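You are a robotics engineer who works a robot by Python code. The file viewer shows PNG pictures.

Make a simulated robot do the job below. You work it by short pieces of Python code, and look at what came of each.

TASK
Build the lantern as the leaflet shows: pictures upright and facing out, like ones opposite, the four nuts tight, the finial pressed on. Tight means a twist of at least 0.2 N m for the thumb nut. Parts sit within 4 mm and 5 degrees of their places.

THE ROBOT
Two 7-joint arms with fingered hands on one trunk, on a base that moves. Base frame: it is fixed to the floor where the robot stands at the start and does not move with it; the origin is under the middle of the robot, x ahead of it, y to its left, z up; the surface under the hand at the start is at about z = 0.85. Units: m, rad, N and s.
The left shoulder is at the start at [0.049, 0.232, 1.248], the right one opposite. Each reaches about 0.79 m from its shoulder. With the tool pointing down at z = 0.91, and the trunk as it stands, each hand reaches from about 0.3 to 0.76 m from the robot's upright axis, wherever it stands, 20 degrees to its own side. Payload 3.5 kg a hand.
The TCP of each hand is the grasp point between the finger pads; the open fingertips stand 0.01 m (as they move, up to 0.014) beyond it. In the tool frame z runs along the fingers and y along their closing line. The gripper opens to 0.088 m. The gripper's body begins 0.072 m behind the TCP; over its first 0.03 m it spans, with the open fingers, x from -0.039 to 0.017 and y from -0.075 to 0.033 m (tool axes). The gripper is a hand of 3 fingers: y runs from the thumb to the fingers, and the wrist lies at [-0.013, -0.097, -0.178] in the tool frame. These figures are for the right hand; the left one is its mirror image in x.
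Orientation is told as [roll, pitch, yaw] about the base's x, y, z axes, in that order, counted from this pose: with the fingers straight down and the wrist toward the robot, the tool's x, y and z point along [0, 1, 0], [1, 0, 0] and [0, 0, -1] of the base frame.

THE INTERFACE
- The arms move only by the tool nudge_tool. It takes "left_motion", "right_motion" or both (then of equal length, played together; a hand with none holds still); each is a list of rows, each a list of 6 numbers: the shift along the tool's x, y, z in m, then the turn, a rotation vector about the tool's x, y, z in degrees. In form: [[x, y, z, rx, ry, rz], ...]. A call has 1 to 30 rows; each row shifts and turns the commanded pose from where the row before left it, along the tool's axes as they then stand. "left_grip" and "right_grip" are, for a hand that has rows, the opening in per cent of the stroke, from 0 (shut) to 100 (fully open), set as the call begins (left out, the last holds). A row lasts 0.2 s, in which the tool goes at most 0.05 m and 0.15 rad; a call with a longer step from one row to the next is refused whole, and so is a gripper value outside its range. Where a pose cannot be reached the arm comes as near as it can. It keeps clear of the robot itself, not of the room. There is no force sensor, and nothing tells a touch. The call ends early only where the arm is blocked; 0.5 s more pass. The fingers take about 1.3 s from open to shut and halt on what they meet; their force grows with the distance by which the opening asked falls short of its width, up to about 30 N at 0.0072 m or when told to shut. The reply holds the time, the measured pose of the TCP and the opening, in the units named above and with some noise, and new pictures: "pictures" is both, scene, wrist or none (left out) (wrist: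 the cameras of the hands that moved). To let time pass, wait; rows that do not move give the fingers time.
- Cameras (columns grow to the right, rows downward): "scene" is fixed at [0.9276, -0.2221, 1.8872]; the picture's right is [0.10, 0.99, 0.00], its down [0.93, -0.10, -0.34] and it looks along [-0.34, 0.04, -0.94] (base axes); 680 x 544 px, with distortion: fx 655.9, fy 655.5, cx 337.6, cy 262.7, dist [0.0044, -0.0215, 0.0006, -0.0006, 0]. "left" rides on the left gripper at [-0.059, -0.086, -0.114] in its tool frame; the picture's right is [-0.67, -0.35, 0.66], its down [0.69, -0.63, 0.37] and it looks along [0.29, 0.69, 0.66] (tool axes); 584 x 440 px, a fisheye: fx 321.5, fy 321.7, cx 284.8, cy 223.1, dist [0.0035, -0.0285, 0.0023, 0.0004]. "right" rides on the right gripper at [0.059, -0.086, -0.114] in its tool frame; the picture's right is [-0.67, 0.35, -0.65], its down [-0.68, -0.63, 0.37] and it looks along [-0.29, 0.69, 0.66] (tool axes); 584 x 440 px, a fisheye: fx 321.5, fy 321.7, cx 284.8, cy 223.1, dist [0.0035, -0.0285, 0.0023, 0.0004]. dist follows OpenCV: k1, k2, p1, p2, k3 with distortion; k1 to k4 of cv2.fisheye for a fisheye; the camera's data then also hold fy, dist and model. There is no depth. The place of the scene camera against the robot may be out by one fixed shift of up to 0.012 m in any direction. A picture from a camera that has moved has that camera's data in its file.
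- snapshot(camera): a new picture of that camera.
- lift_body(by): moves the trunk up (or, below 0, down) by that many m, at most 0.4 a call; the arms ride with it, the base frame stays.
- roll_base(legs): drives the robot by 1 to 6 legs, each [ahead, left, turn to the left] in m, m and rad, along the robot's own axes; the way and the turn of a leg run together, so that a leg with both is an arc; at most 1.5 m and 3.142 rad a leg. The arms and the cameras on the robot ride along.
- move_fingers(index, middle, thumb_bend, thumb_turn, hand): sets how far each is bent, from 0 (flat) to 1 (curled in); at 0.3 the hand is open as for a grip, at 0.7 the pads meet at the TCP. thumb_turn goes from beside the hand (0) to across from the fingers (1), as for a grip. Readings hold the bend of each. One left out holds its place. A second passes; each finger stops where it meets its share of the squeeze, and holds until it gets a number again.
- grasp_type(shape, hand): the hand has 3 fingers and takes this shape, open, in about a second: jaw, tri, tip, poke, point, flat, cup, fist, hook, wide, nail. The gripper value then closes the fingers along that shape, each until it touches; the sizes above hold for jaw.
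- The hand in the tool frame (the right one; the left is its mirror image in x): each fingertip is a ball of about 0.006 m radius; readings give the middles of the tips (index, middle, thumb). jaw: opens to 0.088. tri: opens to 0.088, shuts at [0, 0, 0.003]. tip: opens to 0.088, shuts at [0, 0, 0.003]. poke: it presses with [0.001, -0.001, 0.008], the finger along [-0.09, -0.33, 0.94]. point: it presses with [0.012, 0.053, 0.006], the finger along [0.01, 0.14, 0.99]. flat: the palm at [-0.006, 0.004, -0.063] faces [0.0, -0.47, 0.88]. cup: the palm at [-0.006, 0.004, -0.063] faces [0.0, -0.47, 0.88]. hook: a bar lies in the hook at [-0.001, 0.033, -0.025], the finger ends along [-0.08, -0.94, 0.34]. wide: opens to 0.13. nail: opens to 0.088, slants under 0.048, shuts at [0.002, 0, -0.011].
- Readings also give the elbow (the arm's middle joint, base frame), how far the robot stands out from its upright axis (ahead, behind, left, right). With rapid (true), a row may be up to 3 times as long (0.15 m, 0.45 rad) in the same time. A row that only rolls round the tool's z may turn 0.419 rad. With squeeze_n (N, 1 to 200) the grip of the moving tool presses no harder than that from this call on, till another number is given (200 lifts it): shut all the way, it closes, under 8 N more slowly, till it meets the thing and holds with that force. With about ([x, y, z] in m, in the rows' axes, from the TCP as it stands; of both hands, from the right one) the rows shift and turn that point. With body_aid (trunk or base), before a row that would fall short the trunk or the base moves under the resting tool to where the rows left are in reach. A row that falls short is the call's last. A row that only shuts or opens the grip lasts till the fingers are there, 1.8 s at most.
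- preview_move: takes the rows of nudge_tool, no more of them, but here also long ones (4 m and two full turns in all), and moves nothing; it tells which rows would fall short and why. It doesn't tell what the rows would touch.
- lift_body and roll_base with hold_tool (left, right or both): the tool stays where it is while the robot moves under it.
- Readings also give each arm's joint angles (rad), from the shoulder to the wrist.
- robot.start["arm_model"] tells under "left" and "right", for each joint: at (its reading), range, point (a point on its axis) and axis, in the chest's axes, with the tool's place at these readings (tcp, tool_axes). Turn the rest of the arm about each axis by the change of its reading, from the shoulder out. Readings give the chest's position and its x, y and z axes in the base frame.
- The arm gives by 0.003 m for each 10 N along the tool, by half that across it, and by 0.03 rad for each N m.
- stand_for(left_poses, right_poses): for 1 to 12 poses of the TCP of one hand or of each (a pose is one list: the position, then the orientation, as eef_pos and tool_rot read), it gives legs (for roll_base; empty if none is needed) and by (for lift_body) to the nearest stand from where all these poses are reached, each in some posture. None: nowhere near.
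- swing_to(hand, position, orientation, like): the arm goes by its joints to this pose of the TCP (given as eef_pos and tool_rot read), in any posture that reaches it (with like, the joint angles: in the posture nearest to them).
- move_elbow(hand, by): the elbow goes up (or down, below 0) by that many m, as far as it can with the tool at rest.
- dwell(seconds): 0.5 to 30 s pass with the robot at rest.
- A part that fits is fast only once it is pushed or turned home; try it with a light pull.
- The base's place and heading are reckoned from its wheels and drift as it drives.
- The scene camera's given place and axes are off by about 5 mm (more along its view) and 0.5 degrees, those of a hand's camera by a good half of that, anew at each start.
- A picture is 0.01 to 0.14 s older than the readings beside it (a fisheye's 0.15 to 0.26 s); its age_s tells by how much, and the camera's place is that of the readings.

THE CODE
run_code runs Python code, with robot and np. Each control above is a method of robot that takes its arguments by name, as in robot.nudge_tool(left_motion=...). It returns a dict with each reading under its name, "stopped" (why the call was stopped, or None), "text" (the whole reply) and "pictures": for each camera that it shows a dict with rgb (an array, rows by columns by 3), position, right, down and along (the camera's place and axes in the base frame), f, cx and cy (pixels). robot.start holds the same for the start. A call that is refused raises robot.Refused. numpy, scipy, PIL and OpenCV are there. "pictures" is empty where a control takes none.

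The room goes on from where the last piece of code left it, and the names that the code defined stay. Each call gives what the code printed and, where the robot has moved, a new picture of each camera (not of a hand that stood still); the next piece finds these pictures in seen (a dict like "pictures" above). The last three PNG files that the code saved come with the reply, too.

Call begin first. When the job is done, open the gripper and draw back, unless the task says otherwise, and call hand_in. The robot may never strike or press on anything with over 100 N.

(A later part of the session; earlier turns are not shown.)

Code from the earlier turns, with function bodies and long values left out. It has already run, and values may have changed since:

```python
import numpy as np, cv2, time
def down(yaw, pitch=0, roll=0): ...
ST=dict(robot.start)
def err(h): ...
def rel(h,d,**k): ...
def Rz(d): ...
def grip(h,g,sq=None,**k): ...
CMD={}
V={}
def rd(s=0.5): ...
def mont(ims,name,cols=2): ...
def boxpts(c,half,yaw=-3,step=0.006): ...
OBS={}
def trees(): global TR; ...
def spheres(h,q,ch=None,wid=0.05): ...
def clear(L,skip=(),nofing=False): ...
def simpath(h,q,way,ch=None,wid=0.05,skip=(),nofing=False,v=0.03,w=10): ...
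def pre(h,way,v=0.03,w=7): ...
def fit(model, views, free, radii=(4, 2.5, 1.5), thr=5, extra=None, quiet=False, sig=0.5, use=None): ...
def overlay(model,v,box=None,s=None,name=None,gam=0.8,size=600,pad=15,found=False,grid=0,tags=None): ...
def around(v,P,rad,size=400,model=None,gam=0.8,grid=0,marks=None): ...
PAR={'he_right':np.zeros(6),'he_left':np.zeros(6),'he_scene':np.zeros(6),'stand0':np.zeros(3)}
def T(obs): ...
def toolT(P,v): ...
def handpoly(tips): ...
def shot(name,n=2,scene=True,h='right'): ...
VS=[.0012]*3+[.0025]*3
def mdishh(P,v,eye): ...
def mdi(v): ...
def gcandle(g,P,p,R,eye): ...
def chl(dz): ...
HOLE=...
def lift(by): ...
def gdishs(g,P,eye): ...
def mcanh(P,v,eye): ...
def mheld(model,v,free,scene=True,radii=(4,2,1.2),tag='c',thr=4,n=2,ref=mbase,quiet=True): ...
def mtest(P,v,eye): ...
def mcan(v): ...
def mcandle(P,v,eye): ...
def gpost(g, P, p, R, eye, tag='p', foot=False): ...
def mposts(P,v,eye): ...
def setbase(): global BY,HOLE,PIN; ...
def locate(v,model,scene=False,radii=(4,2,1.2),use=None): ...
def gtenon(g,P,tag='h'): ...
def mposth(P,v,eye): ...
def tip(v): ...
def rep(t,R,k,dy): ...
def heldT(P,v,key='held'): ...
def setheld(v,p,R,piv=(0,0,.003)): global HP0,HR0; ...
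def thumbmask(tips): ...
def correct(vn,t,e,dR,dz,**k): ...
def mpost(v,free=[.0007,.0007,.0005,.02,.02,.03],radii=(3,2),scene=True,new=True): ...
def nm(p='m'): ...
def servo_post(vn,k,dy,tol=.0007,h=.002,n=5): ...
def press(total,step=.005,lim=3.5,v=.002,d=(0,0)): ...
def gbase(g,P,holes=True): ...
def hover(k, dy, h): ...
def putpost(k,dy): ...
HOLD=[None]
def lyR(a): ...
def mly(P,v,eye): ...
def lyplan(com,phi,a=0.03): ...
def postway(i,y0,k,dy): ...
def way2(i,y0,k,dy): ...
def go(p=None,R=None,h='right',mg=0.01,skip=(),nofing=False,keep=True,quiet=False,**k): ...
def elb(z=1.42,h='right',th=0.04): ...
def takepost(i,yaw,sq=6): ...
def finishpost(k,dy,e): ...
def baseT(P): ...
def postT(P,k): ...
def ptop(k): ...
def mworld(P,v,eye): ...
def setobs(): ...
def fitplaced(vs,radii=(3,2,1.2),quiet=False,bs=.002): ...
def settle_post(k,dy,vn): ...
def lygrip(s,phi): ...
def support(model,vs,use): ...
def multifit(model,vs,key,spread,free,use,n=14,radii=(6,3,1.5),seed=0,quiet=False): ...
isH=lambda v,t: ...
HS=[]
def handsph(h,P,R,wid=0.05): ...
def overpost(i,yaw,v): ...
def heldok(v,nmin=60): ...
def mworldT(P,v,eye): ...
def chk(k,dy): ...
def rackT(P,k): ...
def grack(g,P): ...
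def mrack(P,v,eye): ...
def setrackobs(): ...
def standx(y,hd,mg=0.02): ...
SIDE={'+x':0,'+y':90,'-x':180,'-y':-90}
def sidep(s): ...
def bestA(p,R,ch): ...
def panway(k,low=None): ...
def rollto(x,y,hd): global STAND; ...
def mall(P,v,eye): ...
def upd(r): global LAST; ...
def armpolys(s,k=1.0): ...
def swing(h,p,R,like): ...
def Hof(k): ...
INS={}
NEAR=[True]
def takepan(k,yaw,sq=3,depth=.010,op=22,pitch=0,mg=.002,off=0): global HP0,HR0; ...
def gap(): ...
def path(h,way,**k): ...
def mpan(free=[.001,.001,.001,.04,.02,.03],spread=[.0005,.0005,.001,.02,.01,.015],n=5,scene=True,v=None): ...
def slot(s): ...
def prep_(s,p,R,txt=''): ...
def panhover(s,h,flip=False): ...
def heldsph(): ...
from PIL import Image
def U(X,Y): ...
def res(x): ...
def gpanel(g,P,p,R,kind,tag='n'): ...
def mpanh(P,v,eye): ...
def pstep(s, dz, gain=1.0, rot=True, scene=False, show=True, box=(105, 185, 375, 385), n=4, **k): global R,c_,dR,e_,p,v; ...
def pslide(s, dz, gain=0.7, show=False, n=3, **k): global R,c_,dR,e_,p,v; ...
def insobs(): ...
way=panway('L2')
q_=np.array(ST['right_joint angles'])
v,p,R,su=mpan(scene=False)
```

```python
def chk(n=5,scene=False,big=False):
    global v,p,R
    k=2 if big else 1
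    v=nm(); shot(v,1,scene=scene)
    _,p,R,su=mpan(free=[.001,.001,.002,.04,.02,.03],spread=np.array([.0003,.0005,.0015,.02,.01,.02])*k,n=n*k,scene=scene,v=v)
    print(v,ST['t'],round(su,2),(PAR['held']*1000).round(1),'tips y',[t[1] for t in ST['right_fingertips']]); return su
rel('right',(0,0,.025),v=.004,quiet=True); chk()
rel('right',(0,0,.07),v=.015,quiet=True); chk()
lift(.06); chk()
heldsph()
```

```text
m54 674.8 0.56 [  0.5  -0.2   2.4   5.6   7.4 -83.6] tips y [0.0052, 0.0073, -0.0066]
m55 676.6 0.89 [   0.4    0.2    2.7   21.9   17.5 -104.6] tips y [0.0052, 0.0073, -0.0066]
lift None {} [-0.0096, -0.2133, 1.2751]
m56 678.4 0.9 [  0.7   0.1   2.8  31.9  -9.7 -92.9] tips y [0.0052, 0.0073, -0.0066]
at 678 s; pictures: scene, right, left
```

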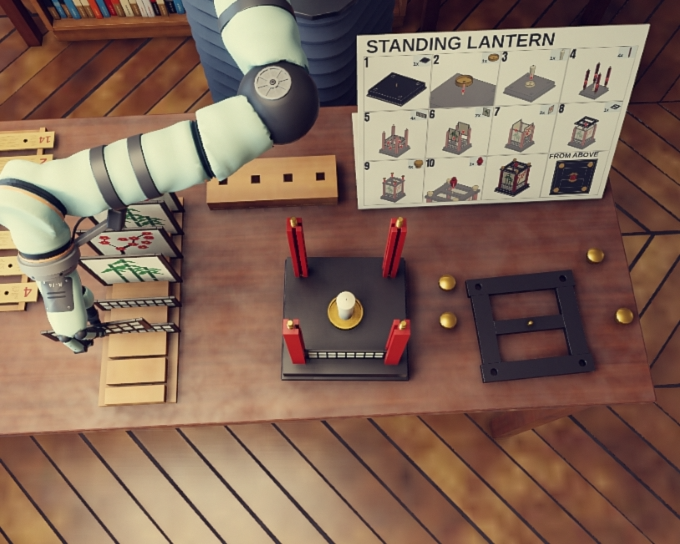

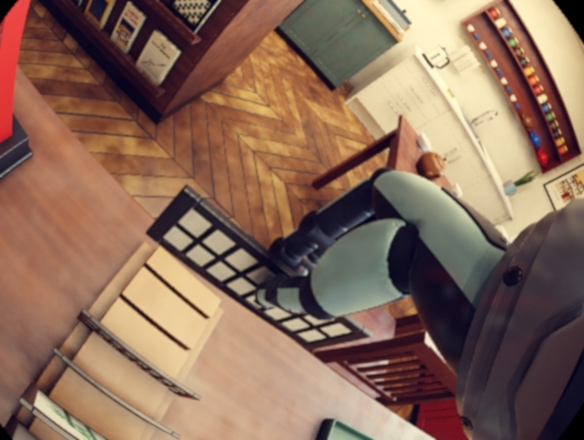

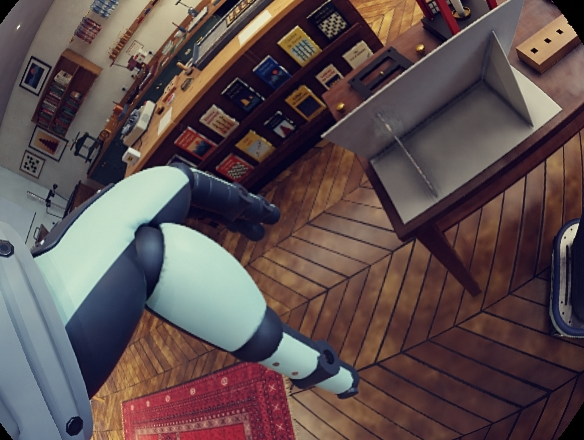

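```python
NEAR[0]=False
hp_,hR_=panhover('+y',.035); print(hp_)
go(np.r_[CMD['right'][0][:2],1.165],v=.02)
go([.64,-.37,1.165],down(40),v=.025)
go(np.r_[hp_[:2],1.165],hR_,v=.025)
chk(scene=True); hp_,hR_=panhover('+y',.025); go(hp_,hR_,v=.006,mg=.003)
chk(scene=True); e_,dR,c_=prep_('+y',p,R)
a=overlay(mpanh,v,box=(85,165,385,405),s=3.5,name='a.png')
```

```text
[ 0.6643 -0.1091  1.1486]
r at [ 0.6919 -0.5065  1.1662] [ 0.1  0.1 -2.4] err [0.4 1.6 1.2] w 0.0003 q [2.  1.1 1.9 1.7 1.4 1.3 1.3] elz 1.43 (0.174, 'held', 'kN0')
r at [ 0.6417 -0.369   1.1666] [ 0.2 -0.3 40. ] err [1.7 1.  1.6] w 0.0003 q [2.3 0.9 2.  1.9 1.2 1.4 0.6] elz 1.5 (0.091, 'held', 'P--')
r at [ 0.6662 -0.107   1.1653] [ 0.9 -1.7 78.7] err [1.9 2.1 0.3] w 0.0003 q [2.1 0.6 2.3 1.6 1.1 1.6 0.6] elz 1.46 (0.036, 'held', 'P++')
m57 689.3 0.67 [  0.8  -0.1   2.2  43.8  -9.8 -99.4] tips y [0.0052, 0.0073, -0.0066]
r at [ 0.6654 -0.1104  1.1398] [ 1.  -2.7 78.7] err [ 1.  -1.5  1.7] w 0.0003 q [2.  0.5 2.3 1.6 1.2 1.7 0.5] elz 1.43 (0.011, 'held', 'P-+')
m58 691.1 0.67 [   0.4    0.3    2.8   49.2  -11.8 -116.1] tips y [0.0052, 0.0073, -0.0066]
corners (out,along,up) [ 0.9 -1.3 26.3] [-1.3 -1.3 25.8] turn [-0.2  0.2  1. ]
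at 691 s; pictures: scene, right, a.png
```

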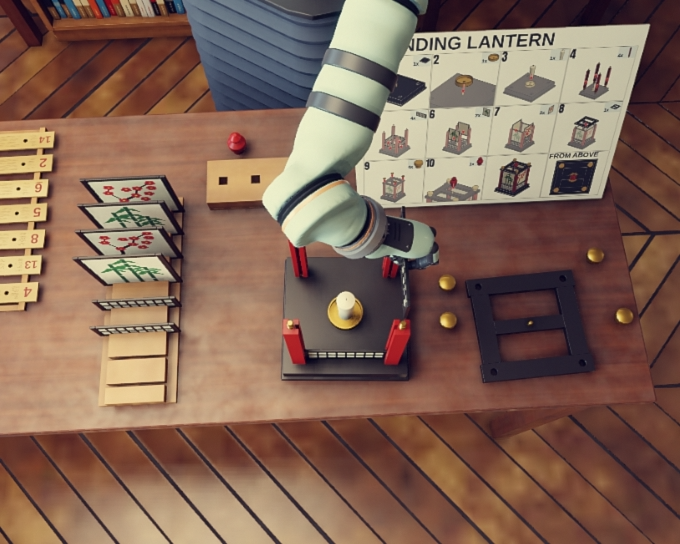

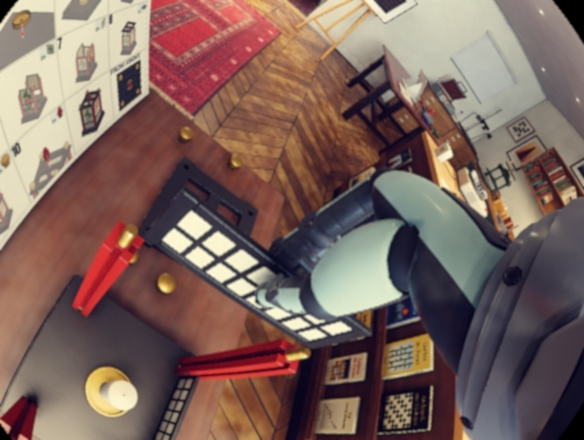

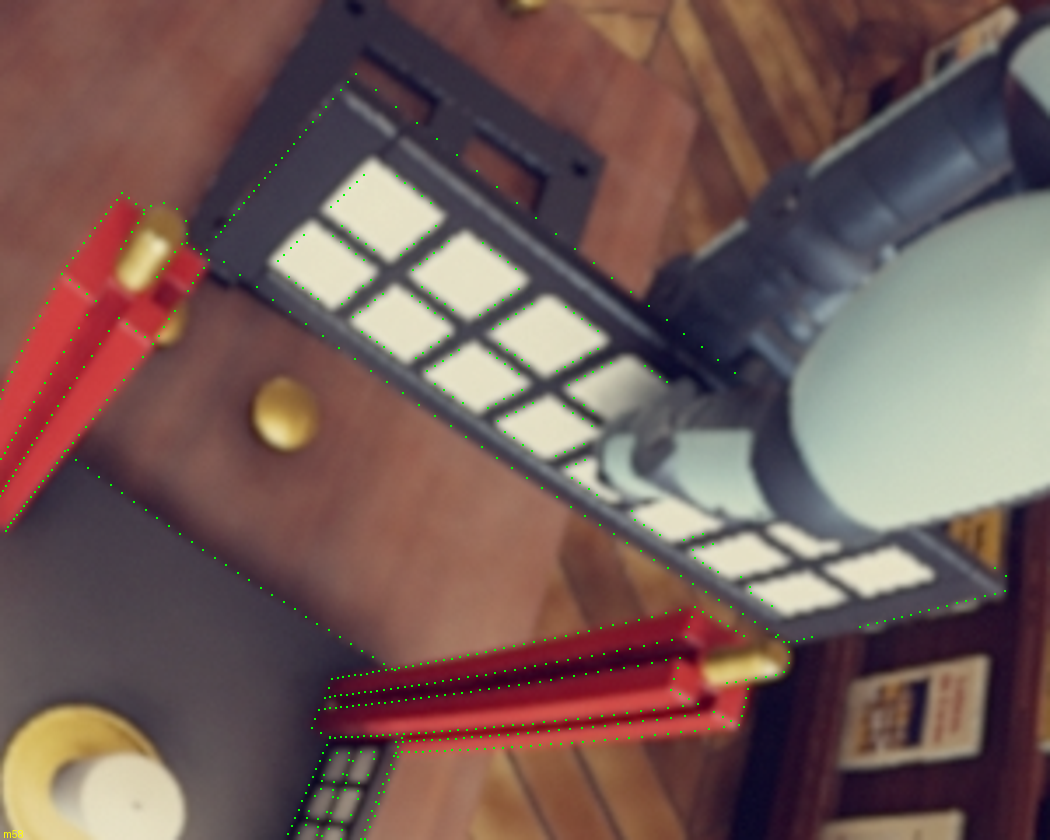

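```python
s_=multifit(mpanh,[v],'held',[.0005,.001,.002,.03,.02,.03],[.001,.001,.002,.04,.02,.03],isH,n=14,radii=(4,2.5,1.5))
print(support(mpanh,[v+'s'],isH))
a=overlay(mpanh,v,box=(135,175,385,365),s=5,name='a.png',gam=1.5)
a=around(v+'s',p+[0,0,.025],.09,size=900,model=mpanh); 
try: a.save('b.png')
except Exception as ex: Image.fromarray(a).save('b.png')
```

```text
0.726 [   0.3    0.4    3.    49.1  -12.4 -115.7]
0.725 [   0.4    0.3    2.9   49.1  -12.  -116.1]
0.723 [   0.3    0.5    3.1   50.2  -11.9 -116.7]
0.5291040476478445
at 691 s; pictures: a.png, b.png
```

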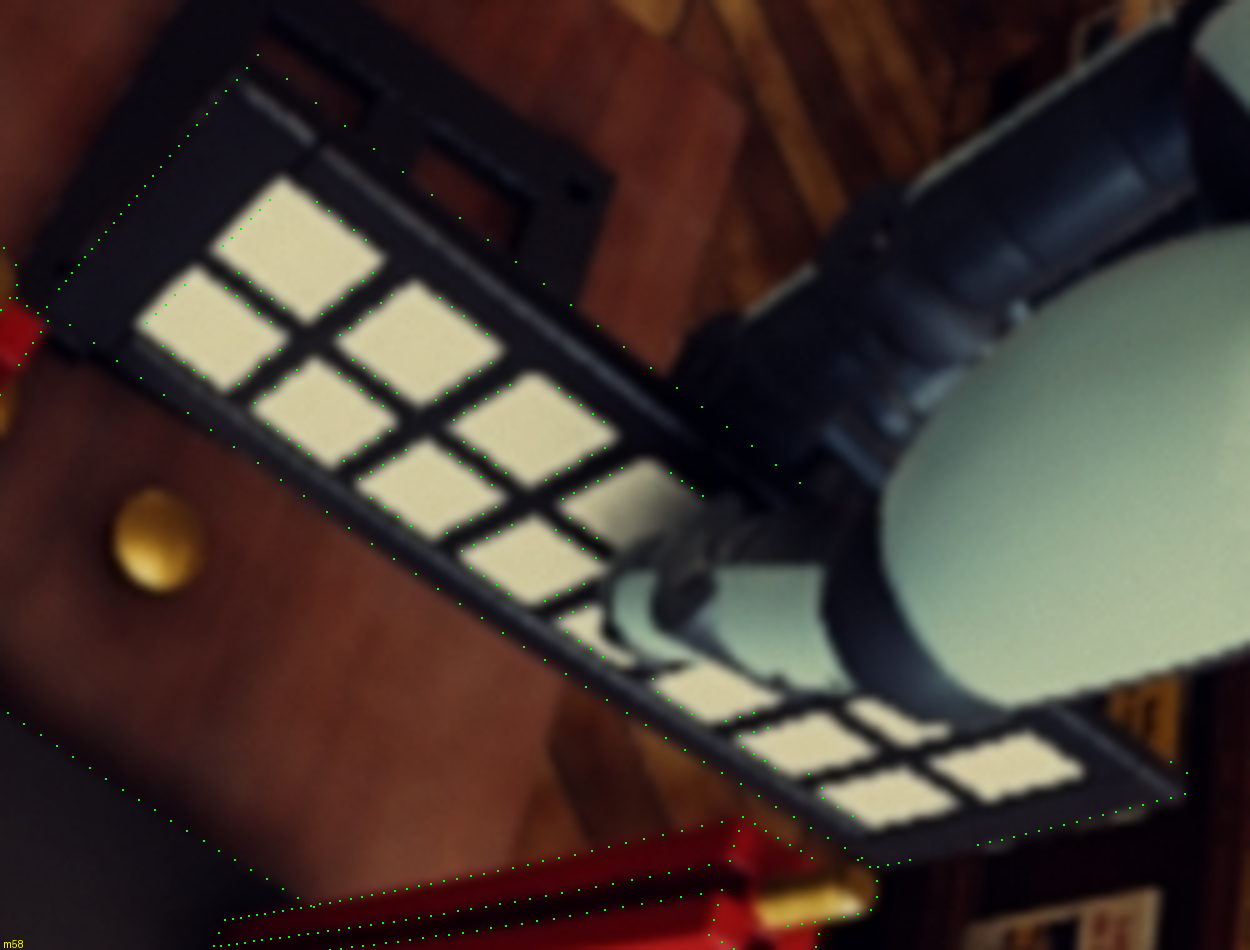

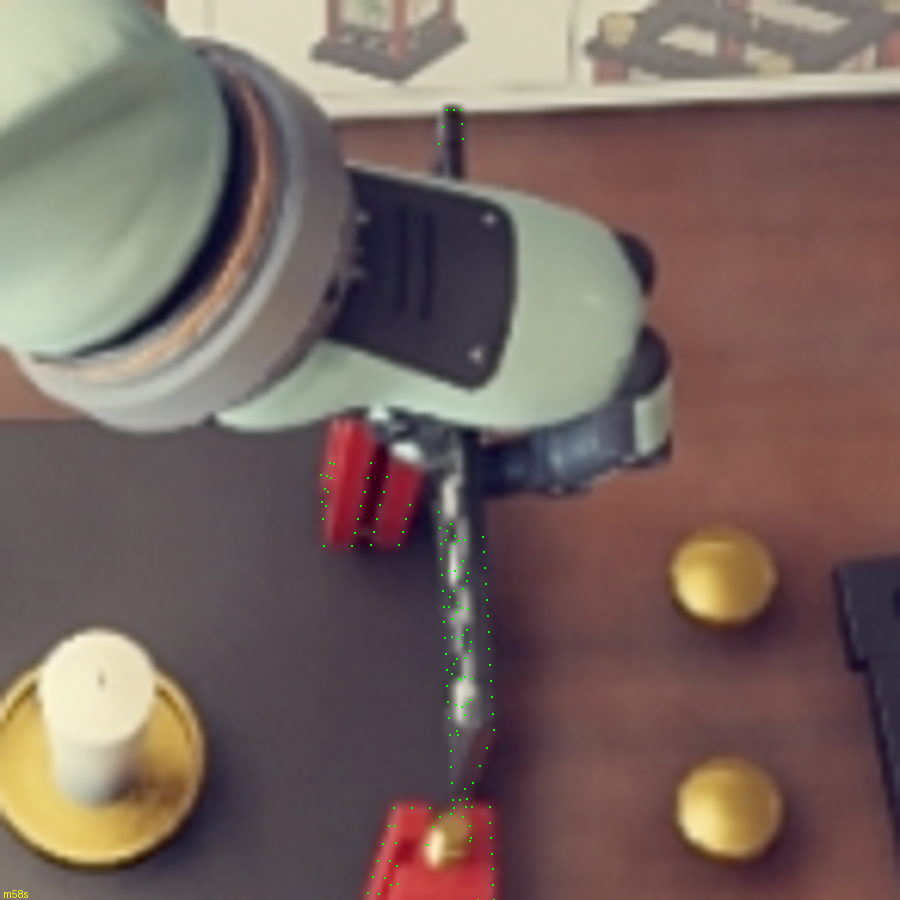

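```python
HS[:]=[]
p,R=heldT(PAR,v); e_,dR,c_=prep_('+y',p,R)
pstep('+y',-(e_[2]-.005),scene=True,v=.005,show=False)
pstep('+y',-(e_[2]-.002),gain=.8,scene=True,box=(85,165,385,405))
```

```text
corners (out,along,up) [ 1.  -1.4 26.2] [-1.2 -1.4 25.7] turn [-0.3  0.2  0.9] 
693.0 err [-0.  -0.   1.3] gap 0.0128
m59 0.71 [   0.3    0.3    2.9   48.5  -11.1 -117. ]
corners (out,along,up) [0.9 0.5 4.5] [0.9 0.5 4.4] turn [-0.1 -0.1 -0. ] 
694.3 err [1.7 0.5 1.3] gap 0.0128
m60 0.7 [   0.5    0.4    3.1   49.2  -12.8 -103.2]
corners (out,along,up) [-0.1 -0.8  1.8] [ 1.7 -0.8  1.6] turn [-0.1 -0.  -0.8]
at 694 s; pictures: scene, right, a.png
```

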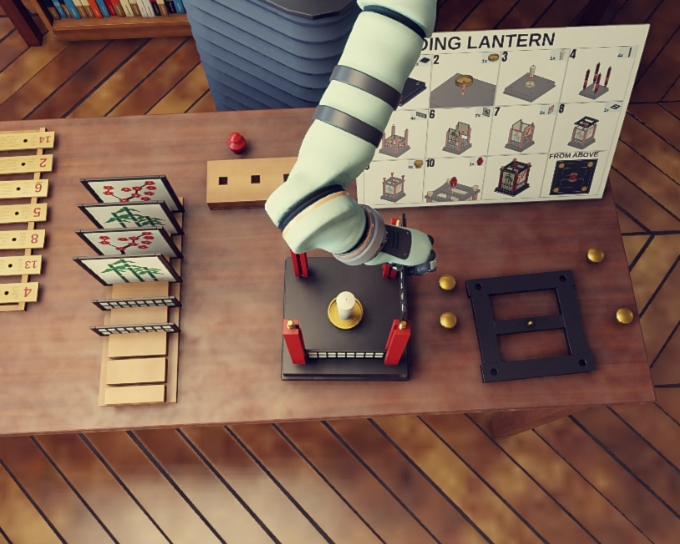

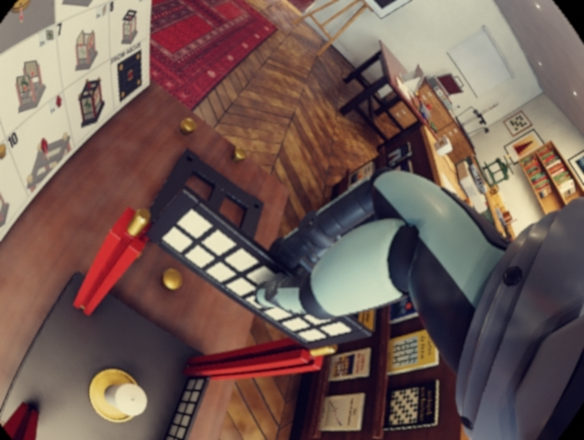

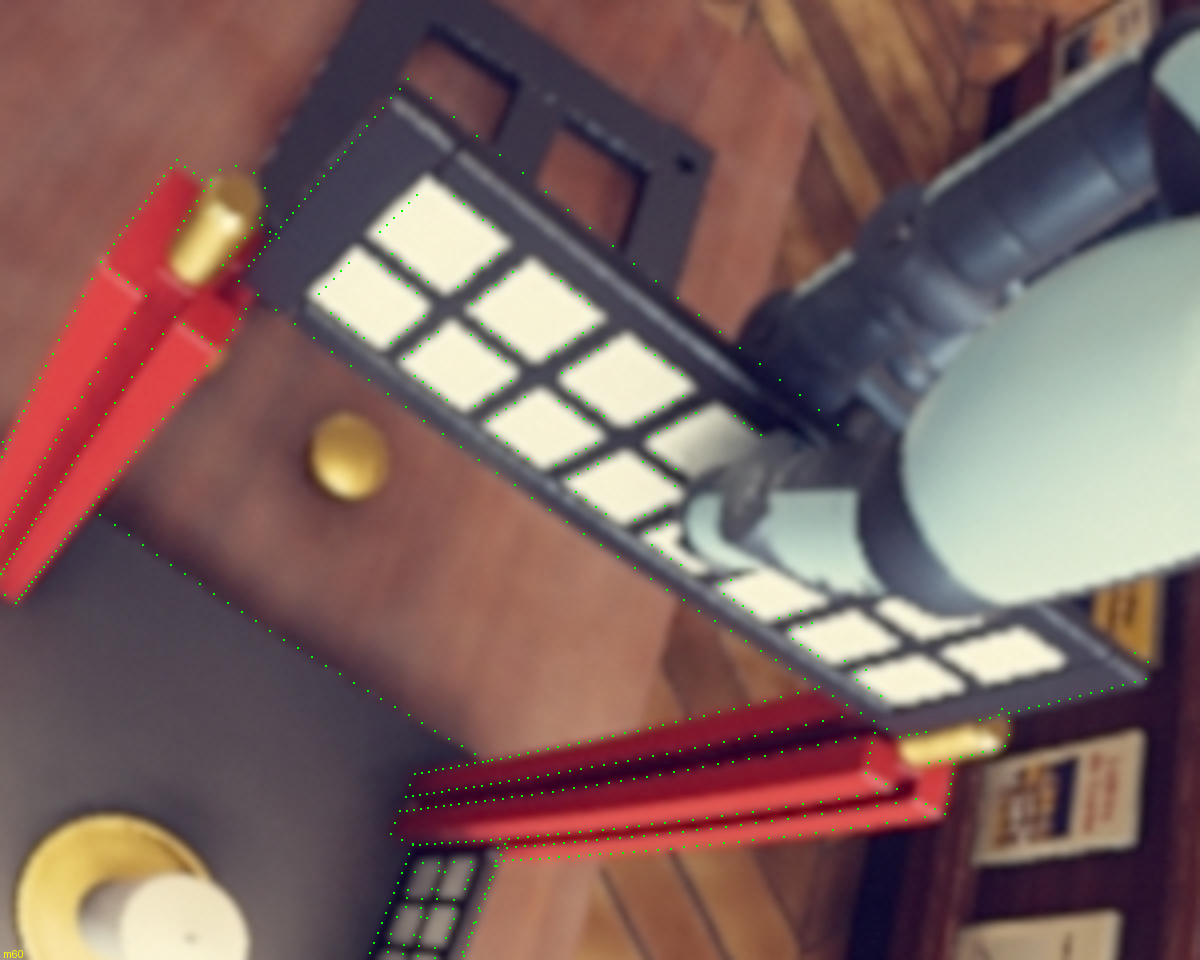

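```python
def penter(s,tries=5,tol=.0008,scene=True,depth=.005):
    # line up just over the post tops, then go in
    for i in range(tries):
        if np.abs(c_[:,0]).max()<tol and abs(e_[1])<.0009: break
        pstep(s,-(c_[:,2].min()-.0015),gain=.8,scene=scene,show=False)
    else: print('not lined up'); return False
    hz=PAR['held'].copy()
    pstep(s,-(c_[:,2].max()+depth),gain=.3,rot=False,scene=scene,box=(85,165,385,405))
    return c_[:,2].max()<-depth+.0025
print(penter('+y'))
```

```text
695.1 err [ 4.  -0.3  1.7] gap 0.0128
m61 0.72 [   0.5    0.3    3.    47.9  -11.9 -102.9]
corners (out,along,up) [-0.6 -0.2  2.4] [ 0.2 -0.2  2.3] turn [-0.1 -0.1 -0.3] 
697.0 err [ 1.7 -0.2  2.4] gap 0.0128
m62 0.71 [   0.6    0.2    2.8   44.4  -13.  -105.1]
corners (out,along,up) [-0.7  0.5 -4.7] [-0.2  0.5 -4.9] turn [-0.1 -0.3 -0.2] 
True
at 697 s; pictures: scene, right, a.png
```

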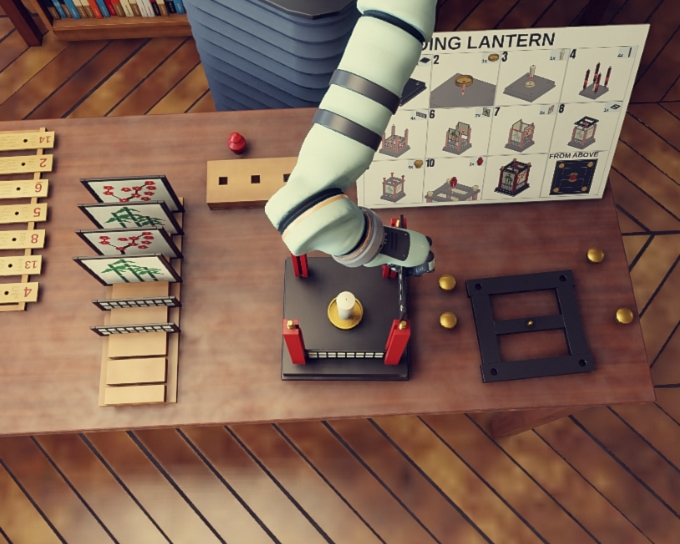

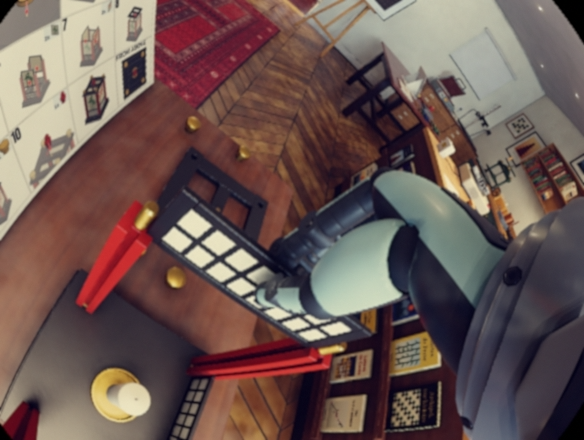

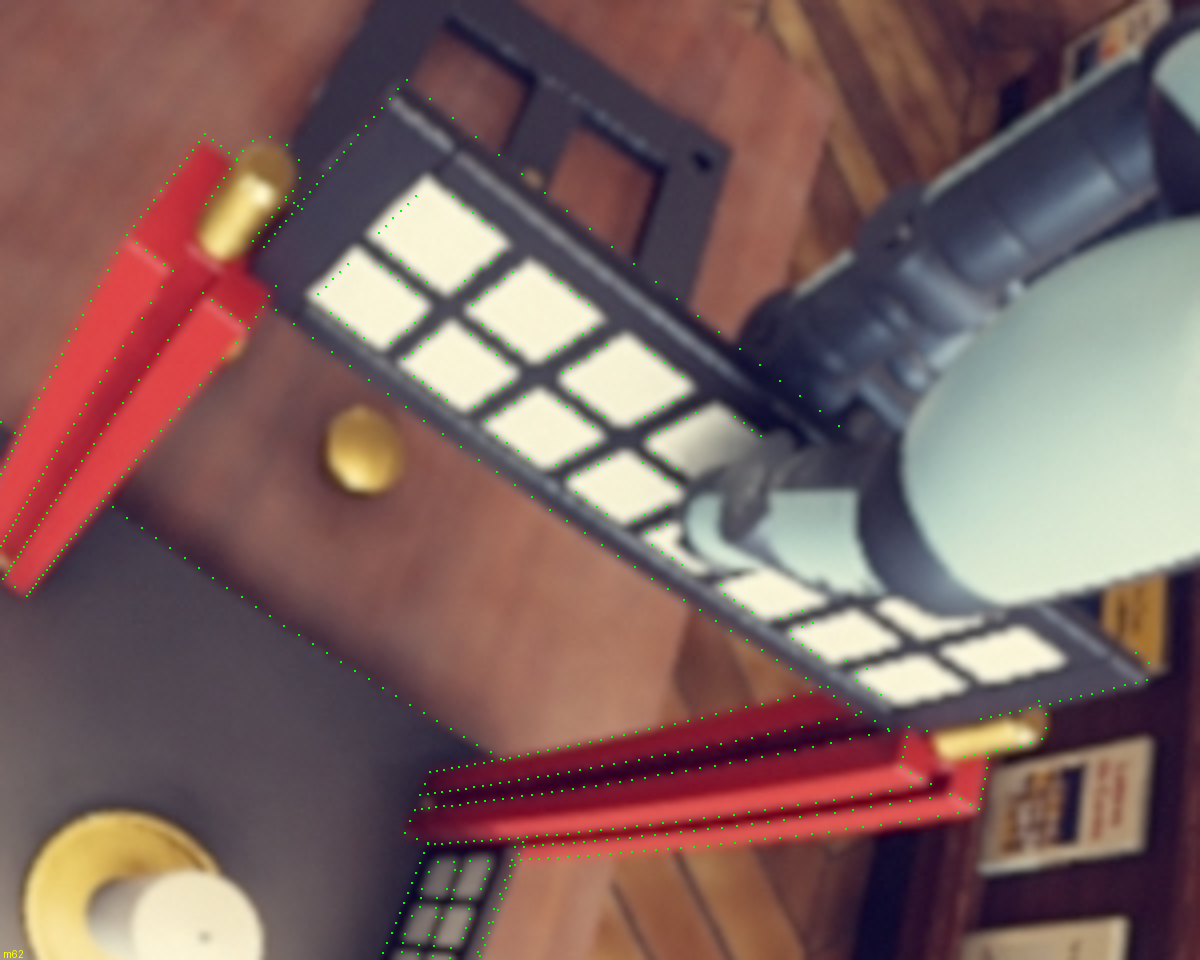

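```python
def pdown(s,goal=-.172,mg=.012,steps=(.02,.04,.04,.04,.04,.04),ez=True):
    hz=PAR['held'][2]
    for st_ in steps:
        d=min(st_,e_[2]-goal)
        if d<.003: break
        if ez and e_[2]<-.05 and ST['right_elbow'][2]<1.33: elb(1.38,th=.03)
        while d>.003:
            o=simpath('right',np.array(ST['right_joint angles']),[(CMD['right'][0]-[0,0,d],CMD['right'][1])],wid=.02,skip=tuple('I'+k for k in INS if k[:2]==s))
            if o['cl'][0]>mg: break
            d-=.005
        if d<=.003: print('clearance limit',o['cl']); break
        su=pslide(s,-d,v=.005 if st_<.03 else .008)
        if abs(PAR['held'][2]-hz)>.003 or su<.5: print('slip or poor fit'); return False
    print('bottom at',round(e_[2]*1000,1),clear(spheres('right',np.array(ST['right_joint angles']),wid=.02))); return True
pdown('+y')
```

```text
m63 698.8 err [3.  0.1 1.3] 0.76 [   0.6    0.2    2.8   47.    -9.  -105.5] top [ 0.3 -0.5 20.1]
corners (out,along,up) [  0.1  -0.5 -24.9] [  0.7  -0.5 -24.8] turn [ 0.1 -0.1 -0.2] 
m64 700.9 err [ 2.9 -1.1 -0. ] 0.83 [   0.3    0.3    2.9   43.7   -8.3 -117.7] top [  0.   -1.3 -20.4]
corners (out,along,up) [  0.1  -1.1 -65.6] [ -0.3  -1.1 -65.1] turn [0.2 0.2 0.2] 
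m65 703.9 err [ 1.2 -1.4 -0.1] 0.83 [   0.5    0.2    2.8   48.   -13.1 -107.4] top [ -0.1   0.7 -62.5]
corners (out,along,up) [  -0.5    0.7 -107.5] [  -0.2    0.7 -107.5] turn [ 0.   0.3 -0.1] 
m66 707.0 err [ 2.  -0.5 -0.7] 0.73 [   0.5    0.2    3.    45.9  -11.8 -104.2] top [  -0.3    0.2 -101.9]
corners (out,along,up) [  -0.6    0.5 -147.4] [  -0.2    0.5 -146.5] turn [ 0.4  0.2 -0.2] 
m67 709.8 err [ 2.1 -0.7  0.5] 0.72 [   0.5    0.2    3.    46.9  -10.6 -105.2] top [   0.4   -0.8 -127. ]
corners (out,along,up) [   0.3   -0.7 -172.1] [   0.6   -0.7 -171.8] turn [ 0.1 -0.1 -0.1] 
bottom at -172.0 (0.017, 'cam', 'P--')
at 710 s; pictures: scene, right
```

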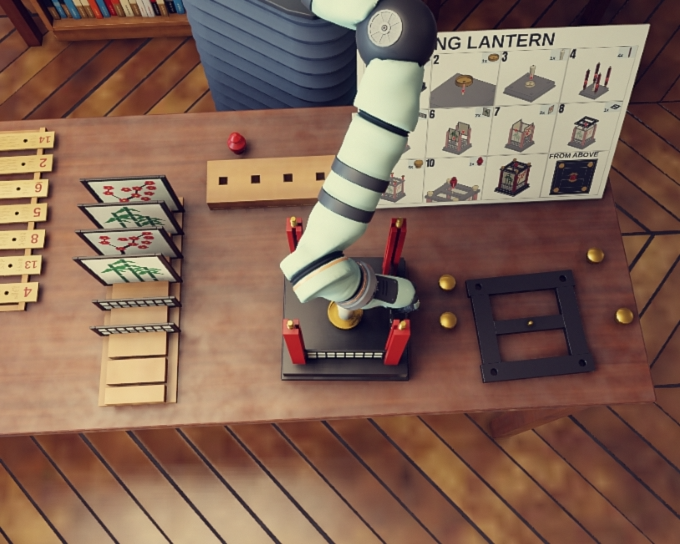

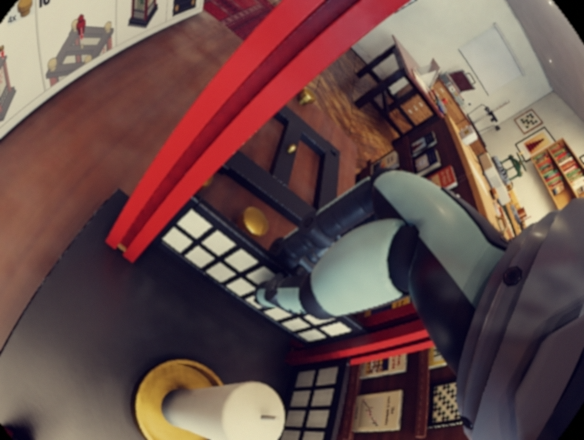

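```python
def prelease(s,kind,z,op=18,box=(60,170,400,420)):
    global v
    HOLD[0]=None; HS[:]=[]; grip('right',op); rd(.5)
    INS[s+kind]=(kind,z); NEAR[0]=False; insobs()
    v=nm(); shot(v,2,scene=True); V[v]['polys']=handpoly(V[v]['tips'])
    fit(mpanh,[v],{'v_'+v:VS},quiet=True,use=lambda v,t:t[:1]!='s')
    overlay(mpanh,v,box=box,s=3,name='a.png')
o=simpath('right',np.array(ST['right_joint angles']),[(CMD['right'][0]-[0,0,.01],CMD['right'][1])],wid=.02); print(o['cl'])
if o['cl'][0]>.012: rel('right',(0,0,-.01),v=.004,quiet=True)
prelease('+y','L',0.)
rel('right',(0,0,.08),v=.012,quiet=True); rel('right',(0,0,.13),v=.02,quiet=True); elb(1.42)
print(ST['right_joint angles'],ST['chest position'])
```

```text
(0.013, 'thumb', 'candle')
r at [ 0.6644 -0.1083  0.9332] [ 1.4 -2.5 78.2] err [1.8 1.2 1. ] [ 0.   0.1 -0.3] w 0.0157 t 712.3
[2.004, 0.517, 2.251, 1.588, 1.199, 1.763, 0.538] [-0.0096, -0.211, 1.2751]
at 718 s; pictures: scene, right, a.png
```

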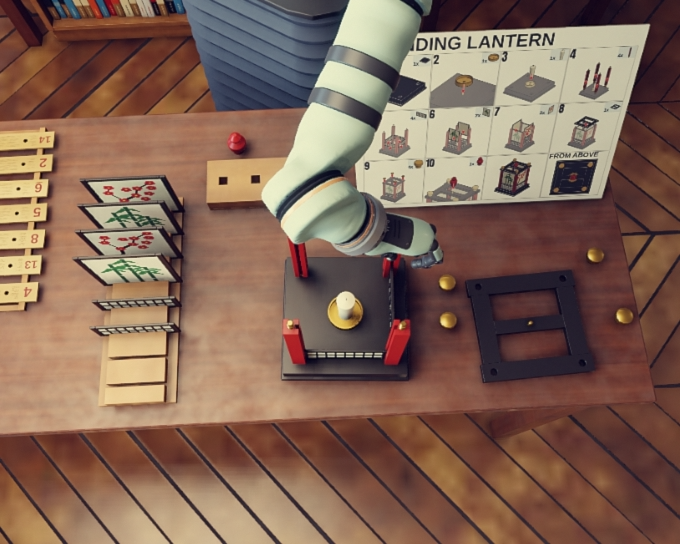

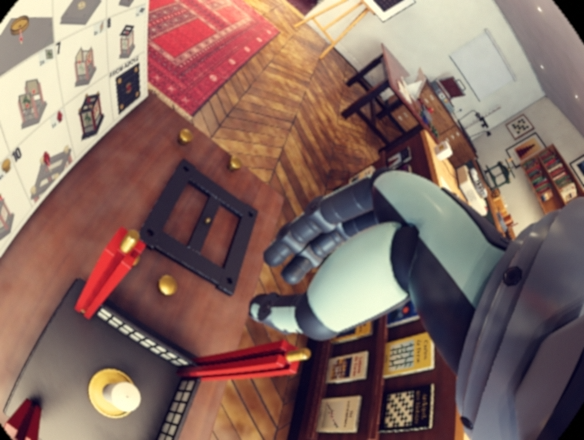

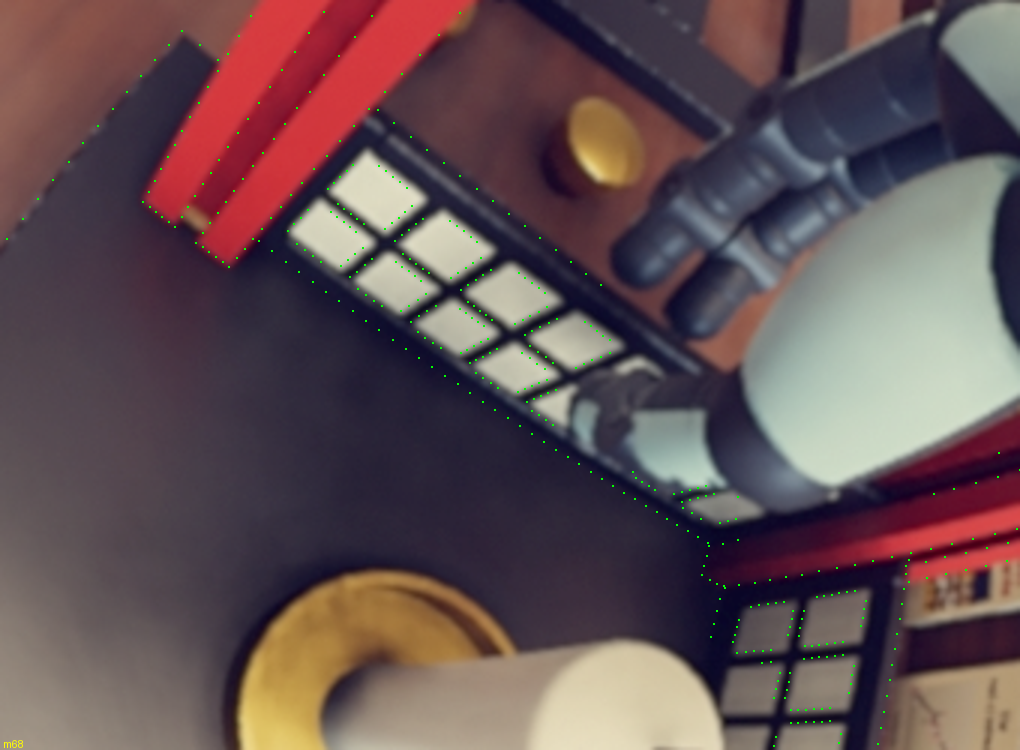

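```python
v=nm(); shot(v,2,scene=True); V[v]['polys']=handpoly(V[v]['tips']); 
fit(mpanh,[v],{'v_'+v:VS},quiet=True)
vs_=[v,v+'s','m68','m50']
fitplaced(vs_)
ims=[around(k,HOLE[h],.022,size=400,gam=.6) for k,h in [('m68','-+'),('m67','-+'),('m50','++'),('m49','++'),('m68','++'),(v,'-+')]]
mont(ims,'a.png',cols=3)
```

```text
base [ 657.1166 -178.3971] -5.77
++ foot [0.3 0.1 0.5] top [-0.6  0.4  0.5] yaw 0.6
+- foot [0.3 0.  0.6] top [-0.5 -0.2  0.6] yaw 0.9
-+ foot [ 0.5 -0.6  2.4] top [0.1 0.1 2.4] yaw 0.6
-- foot [ 0.1 -0.3  0.8] top [-0.  -0.5  0.8] yaw -0.7
at 718 s; pictures: scene, a.png
```

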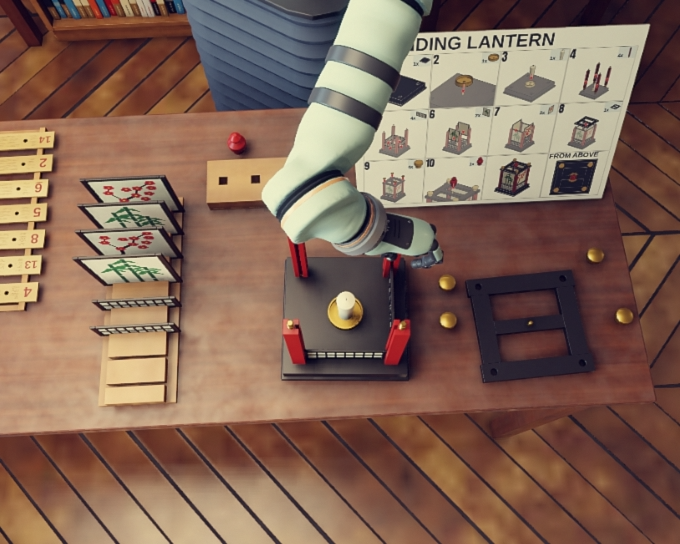

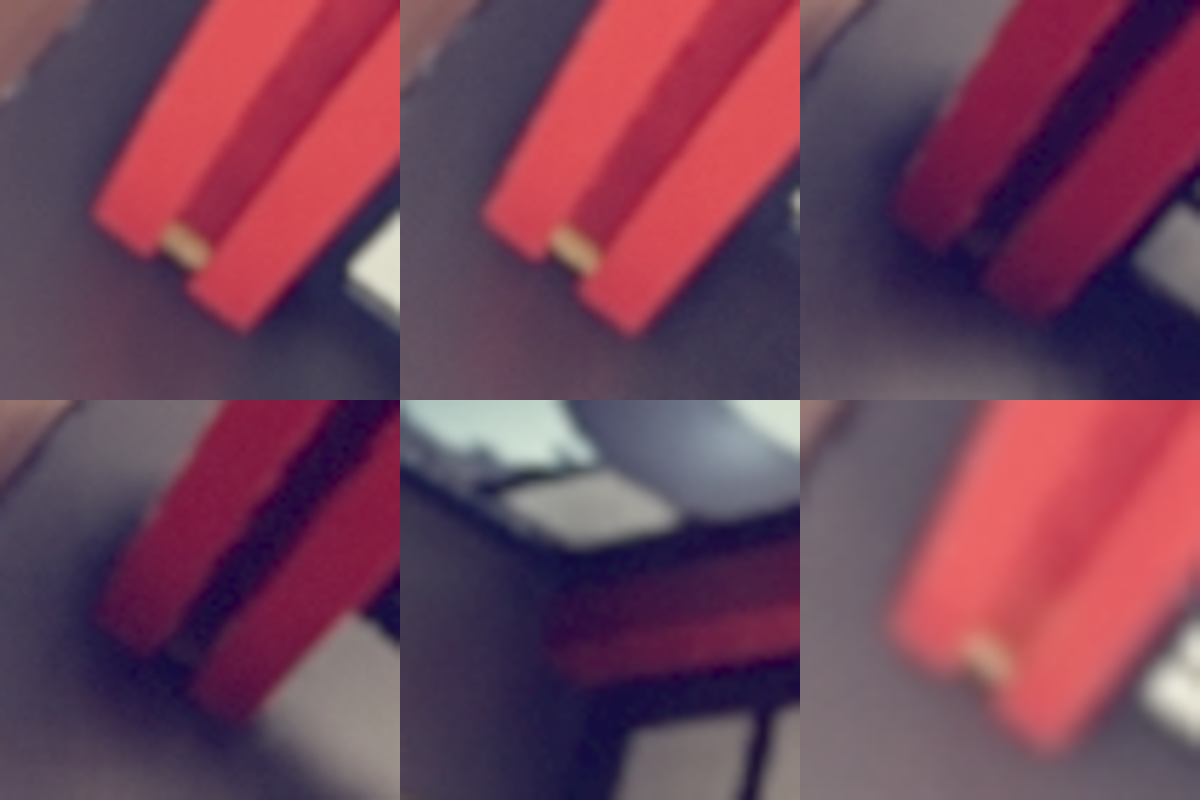

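```python
r=upd(robot.grasp_type(shape='poke',hand='right')); print(ST['right_fingertips'],ST['right_bend'])
Rp=down(70,0)
top_=ptop('-+')+[0,0,.018]; pp_=np.array([.001,-.001,.008])
go(top_+[0,0,.03]-Rp@pp_,Rp,mg=.002,nofing=True)
v=nm(); p,R=locate(v,mpanh,scene=True)
print(ST['right_fingertips'])
im=np.clip(V[v]['rgb'],0,255).astype(np.uint8)
```

```text
[[0.0023, 0.0053, 0.004], [-0.0079, -0.0027, -0.0363], [0.0093, 0.0016, -0.0318]] [0.69, 0.9, 1.0, 0.94]
r at [ 0.598  -0.0999  1.1331] [-0.1 -0.5 69.9] err [ 2.1  1.1 -0.6] w 0.0001 q [2.1 0.3 2.3 2.  1.4 1.7 0.6] elz 1.43 (0.101, 'palm', 'P-+')
m70 seen-cmd [ 2.9  2.3 -1.2] [0.29 0.   0.13] fit 604 0.32
[[0.002, 0.0012, 0.0028], [-0.0082, -0.0026, -0.0398], [0.0046, -0.0021, -0.0338]]
at 722 s; pictures: scene, right
```

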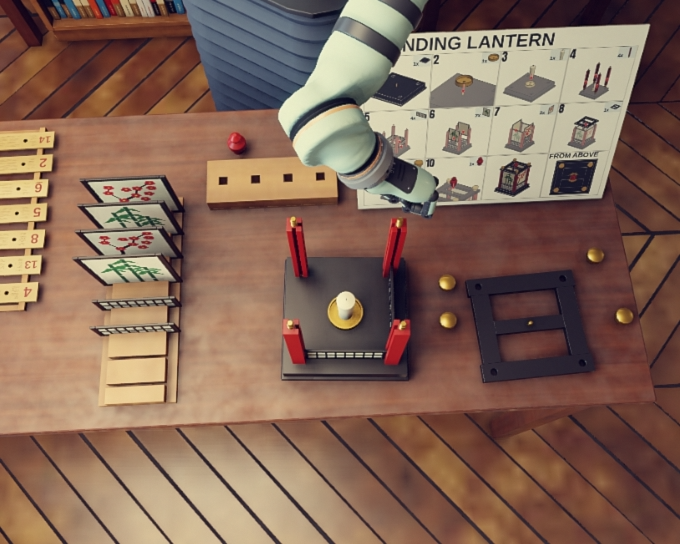

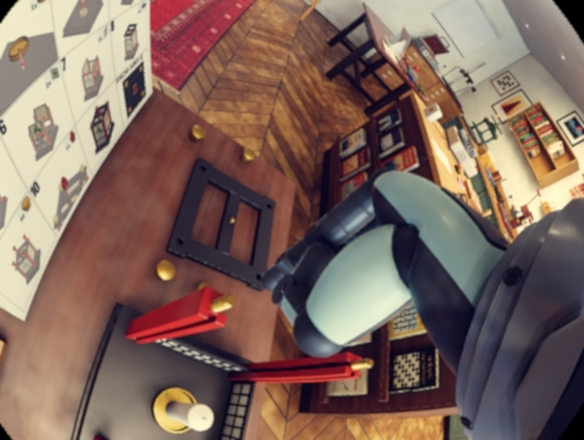

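```python
def tipw(p,R,i=0): return p+R@np.array(ST['right_fingertips'][i])
d=top_+[0,0,.006+.004]-tipw(p,R); rel('right',d,v=.006,quiet=True)
v=nm(); p,R=locate(v,mpanh); d=top_+[0,0,.006+.001]-tipw(p,R); print(d*1000)
rel('right',d,v=.003,quiet=True); v=nm(); p,R=locate(v,mpanh); print((tipw(p,R)-top_)*1000)
e0=err('right')[0][2]
for i in range(5):
    rel('right',(0,0,-.002),v=.002,quiet=True); e1=err('right')[0]; print(i,e1.round(1),ST['right_fingertips'][0])
    if e1[2]-e0>4.5: break
v=nm(); p,R=locate(v,mpanh,scene=True); print((tipw(p,R)-top_)*1000)
```

```text
m71 seen-cmd [ 3.3  1.5 -0.9] [0.29 0.03 0.06] fit 624 0.33
[-0.4476  0.789  -3.3428]
m72 seen-cmd [ 4.1  1.2 -0.6] [0.27 0.04 0.08] fit 628 0.32
[ 0.8145 -0.2765  7.3109]
0 [2.3 0.1 1.1] [0.002, 0.0012, 0.0028]
1 [2.  0.3 0.7] [0.0023, 0.0001, 0.0033]
2 [1.8 0.6 2.4] [0.0024, -0.0001, 0.0022]
3 [1.9 0.8 5.2] [0.002, -0.0015, 0.0018]
4 [0.5 1.8 6.2] [0.0025, -0.0021, 0.0022]
m73 seen-cmd [1.2 1.5 5.3] [ 0.59 -0.31  0.2 ] fit 617 0.35
[-2.9612 -1.0768  4.0135]
at 728 s; pictures: scene, right
```

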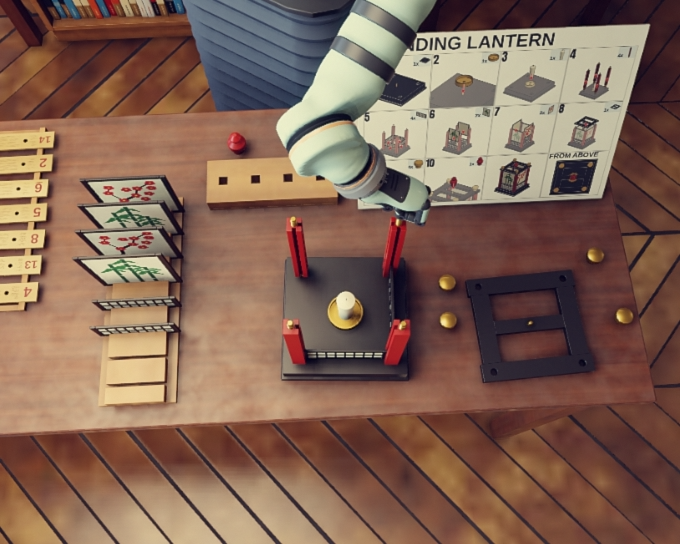

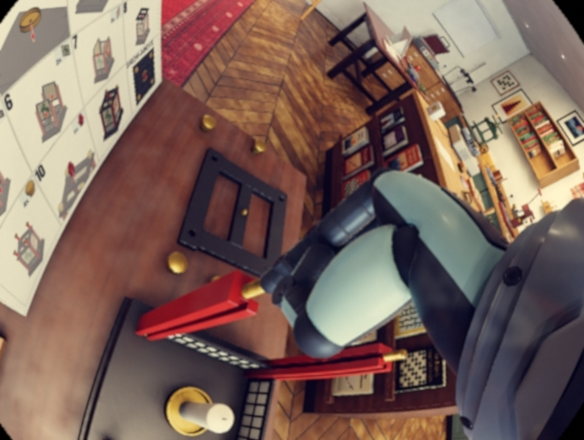

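```python
rel('right',(0,0,.012),v=.003,quiet=True); rel('right',(0,0,.03),v=.01,quiet=True)
v1=nm(); shot(v1,2); fit(mpanh,[v1],{'v_'+v1:VS},quiet=True)
go([.664,-.125,1.14],down(80),nofing=True)
v=nm(); shot(v,2); fit(mpanh,[v],{'v_'+v:VS},quiet=True)
fitplaced([v1,v1+'s',v,v+'s'])
mont([around(k,HOLE[h],.022,size=400,gam=.6) for k,h in [('m69','-+'),(v,'-+'),(v1,'-+')]],'a.png',cols=3)
```

```text
r at [ 0.6666 -0.1243  1.1391] [-0.1  0.1 79.8] err [ 2.6  0.7 -0.9] w 0.0001 q [2.  0.5 2.2 1.6 1.2 1.7 0.5] elz 1.42 (0.116, 'palm', 'P++')
base [ 656.9835 -178.4382] -5.78
++ foot [0.5 0.1 1.1] top [-0.4  0.4  1.1] yaw 0.3
+- foot [0.3 0.1 0.4] top [-0.4 -0.1  0.4] yaw 0.7
-+ foot [ 0.3 -0.6  1.9] top [-0.3 -0.   1.9] yaw -0.1
-- foot [ 0.2 -0.4  0.9] top [-0.6 -0.5  0.9] yaw -0.1
at 733 s; pictures: scene, right, a.png
```

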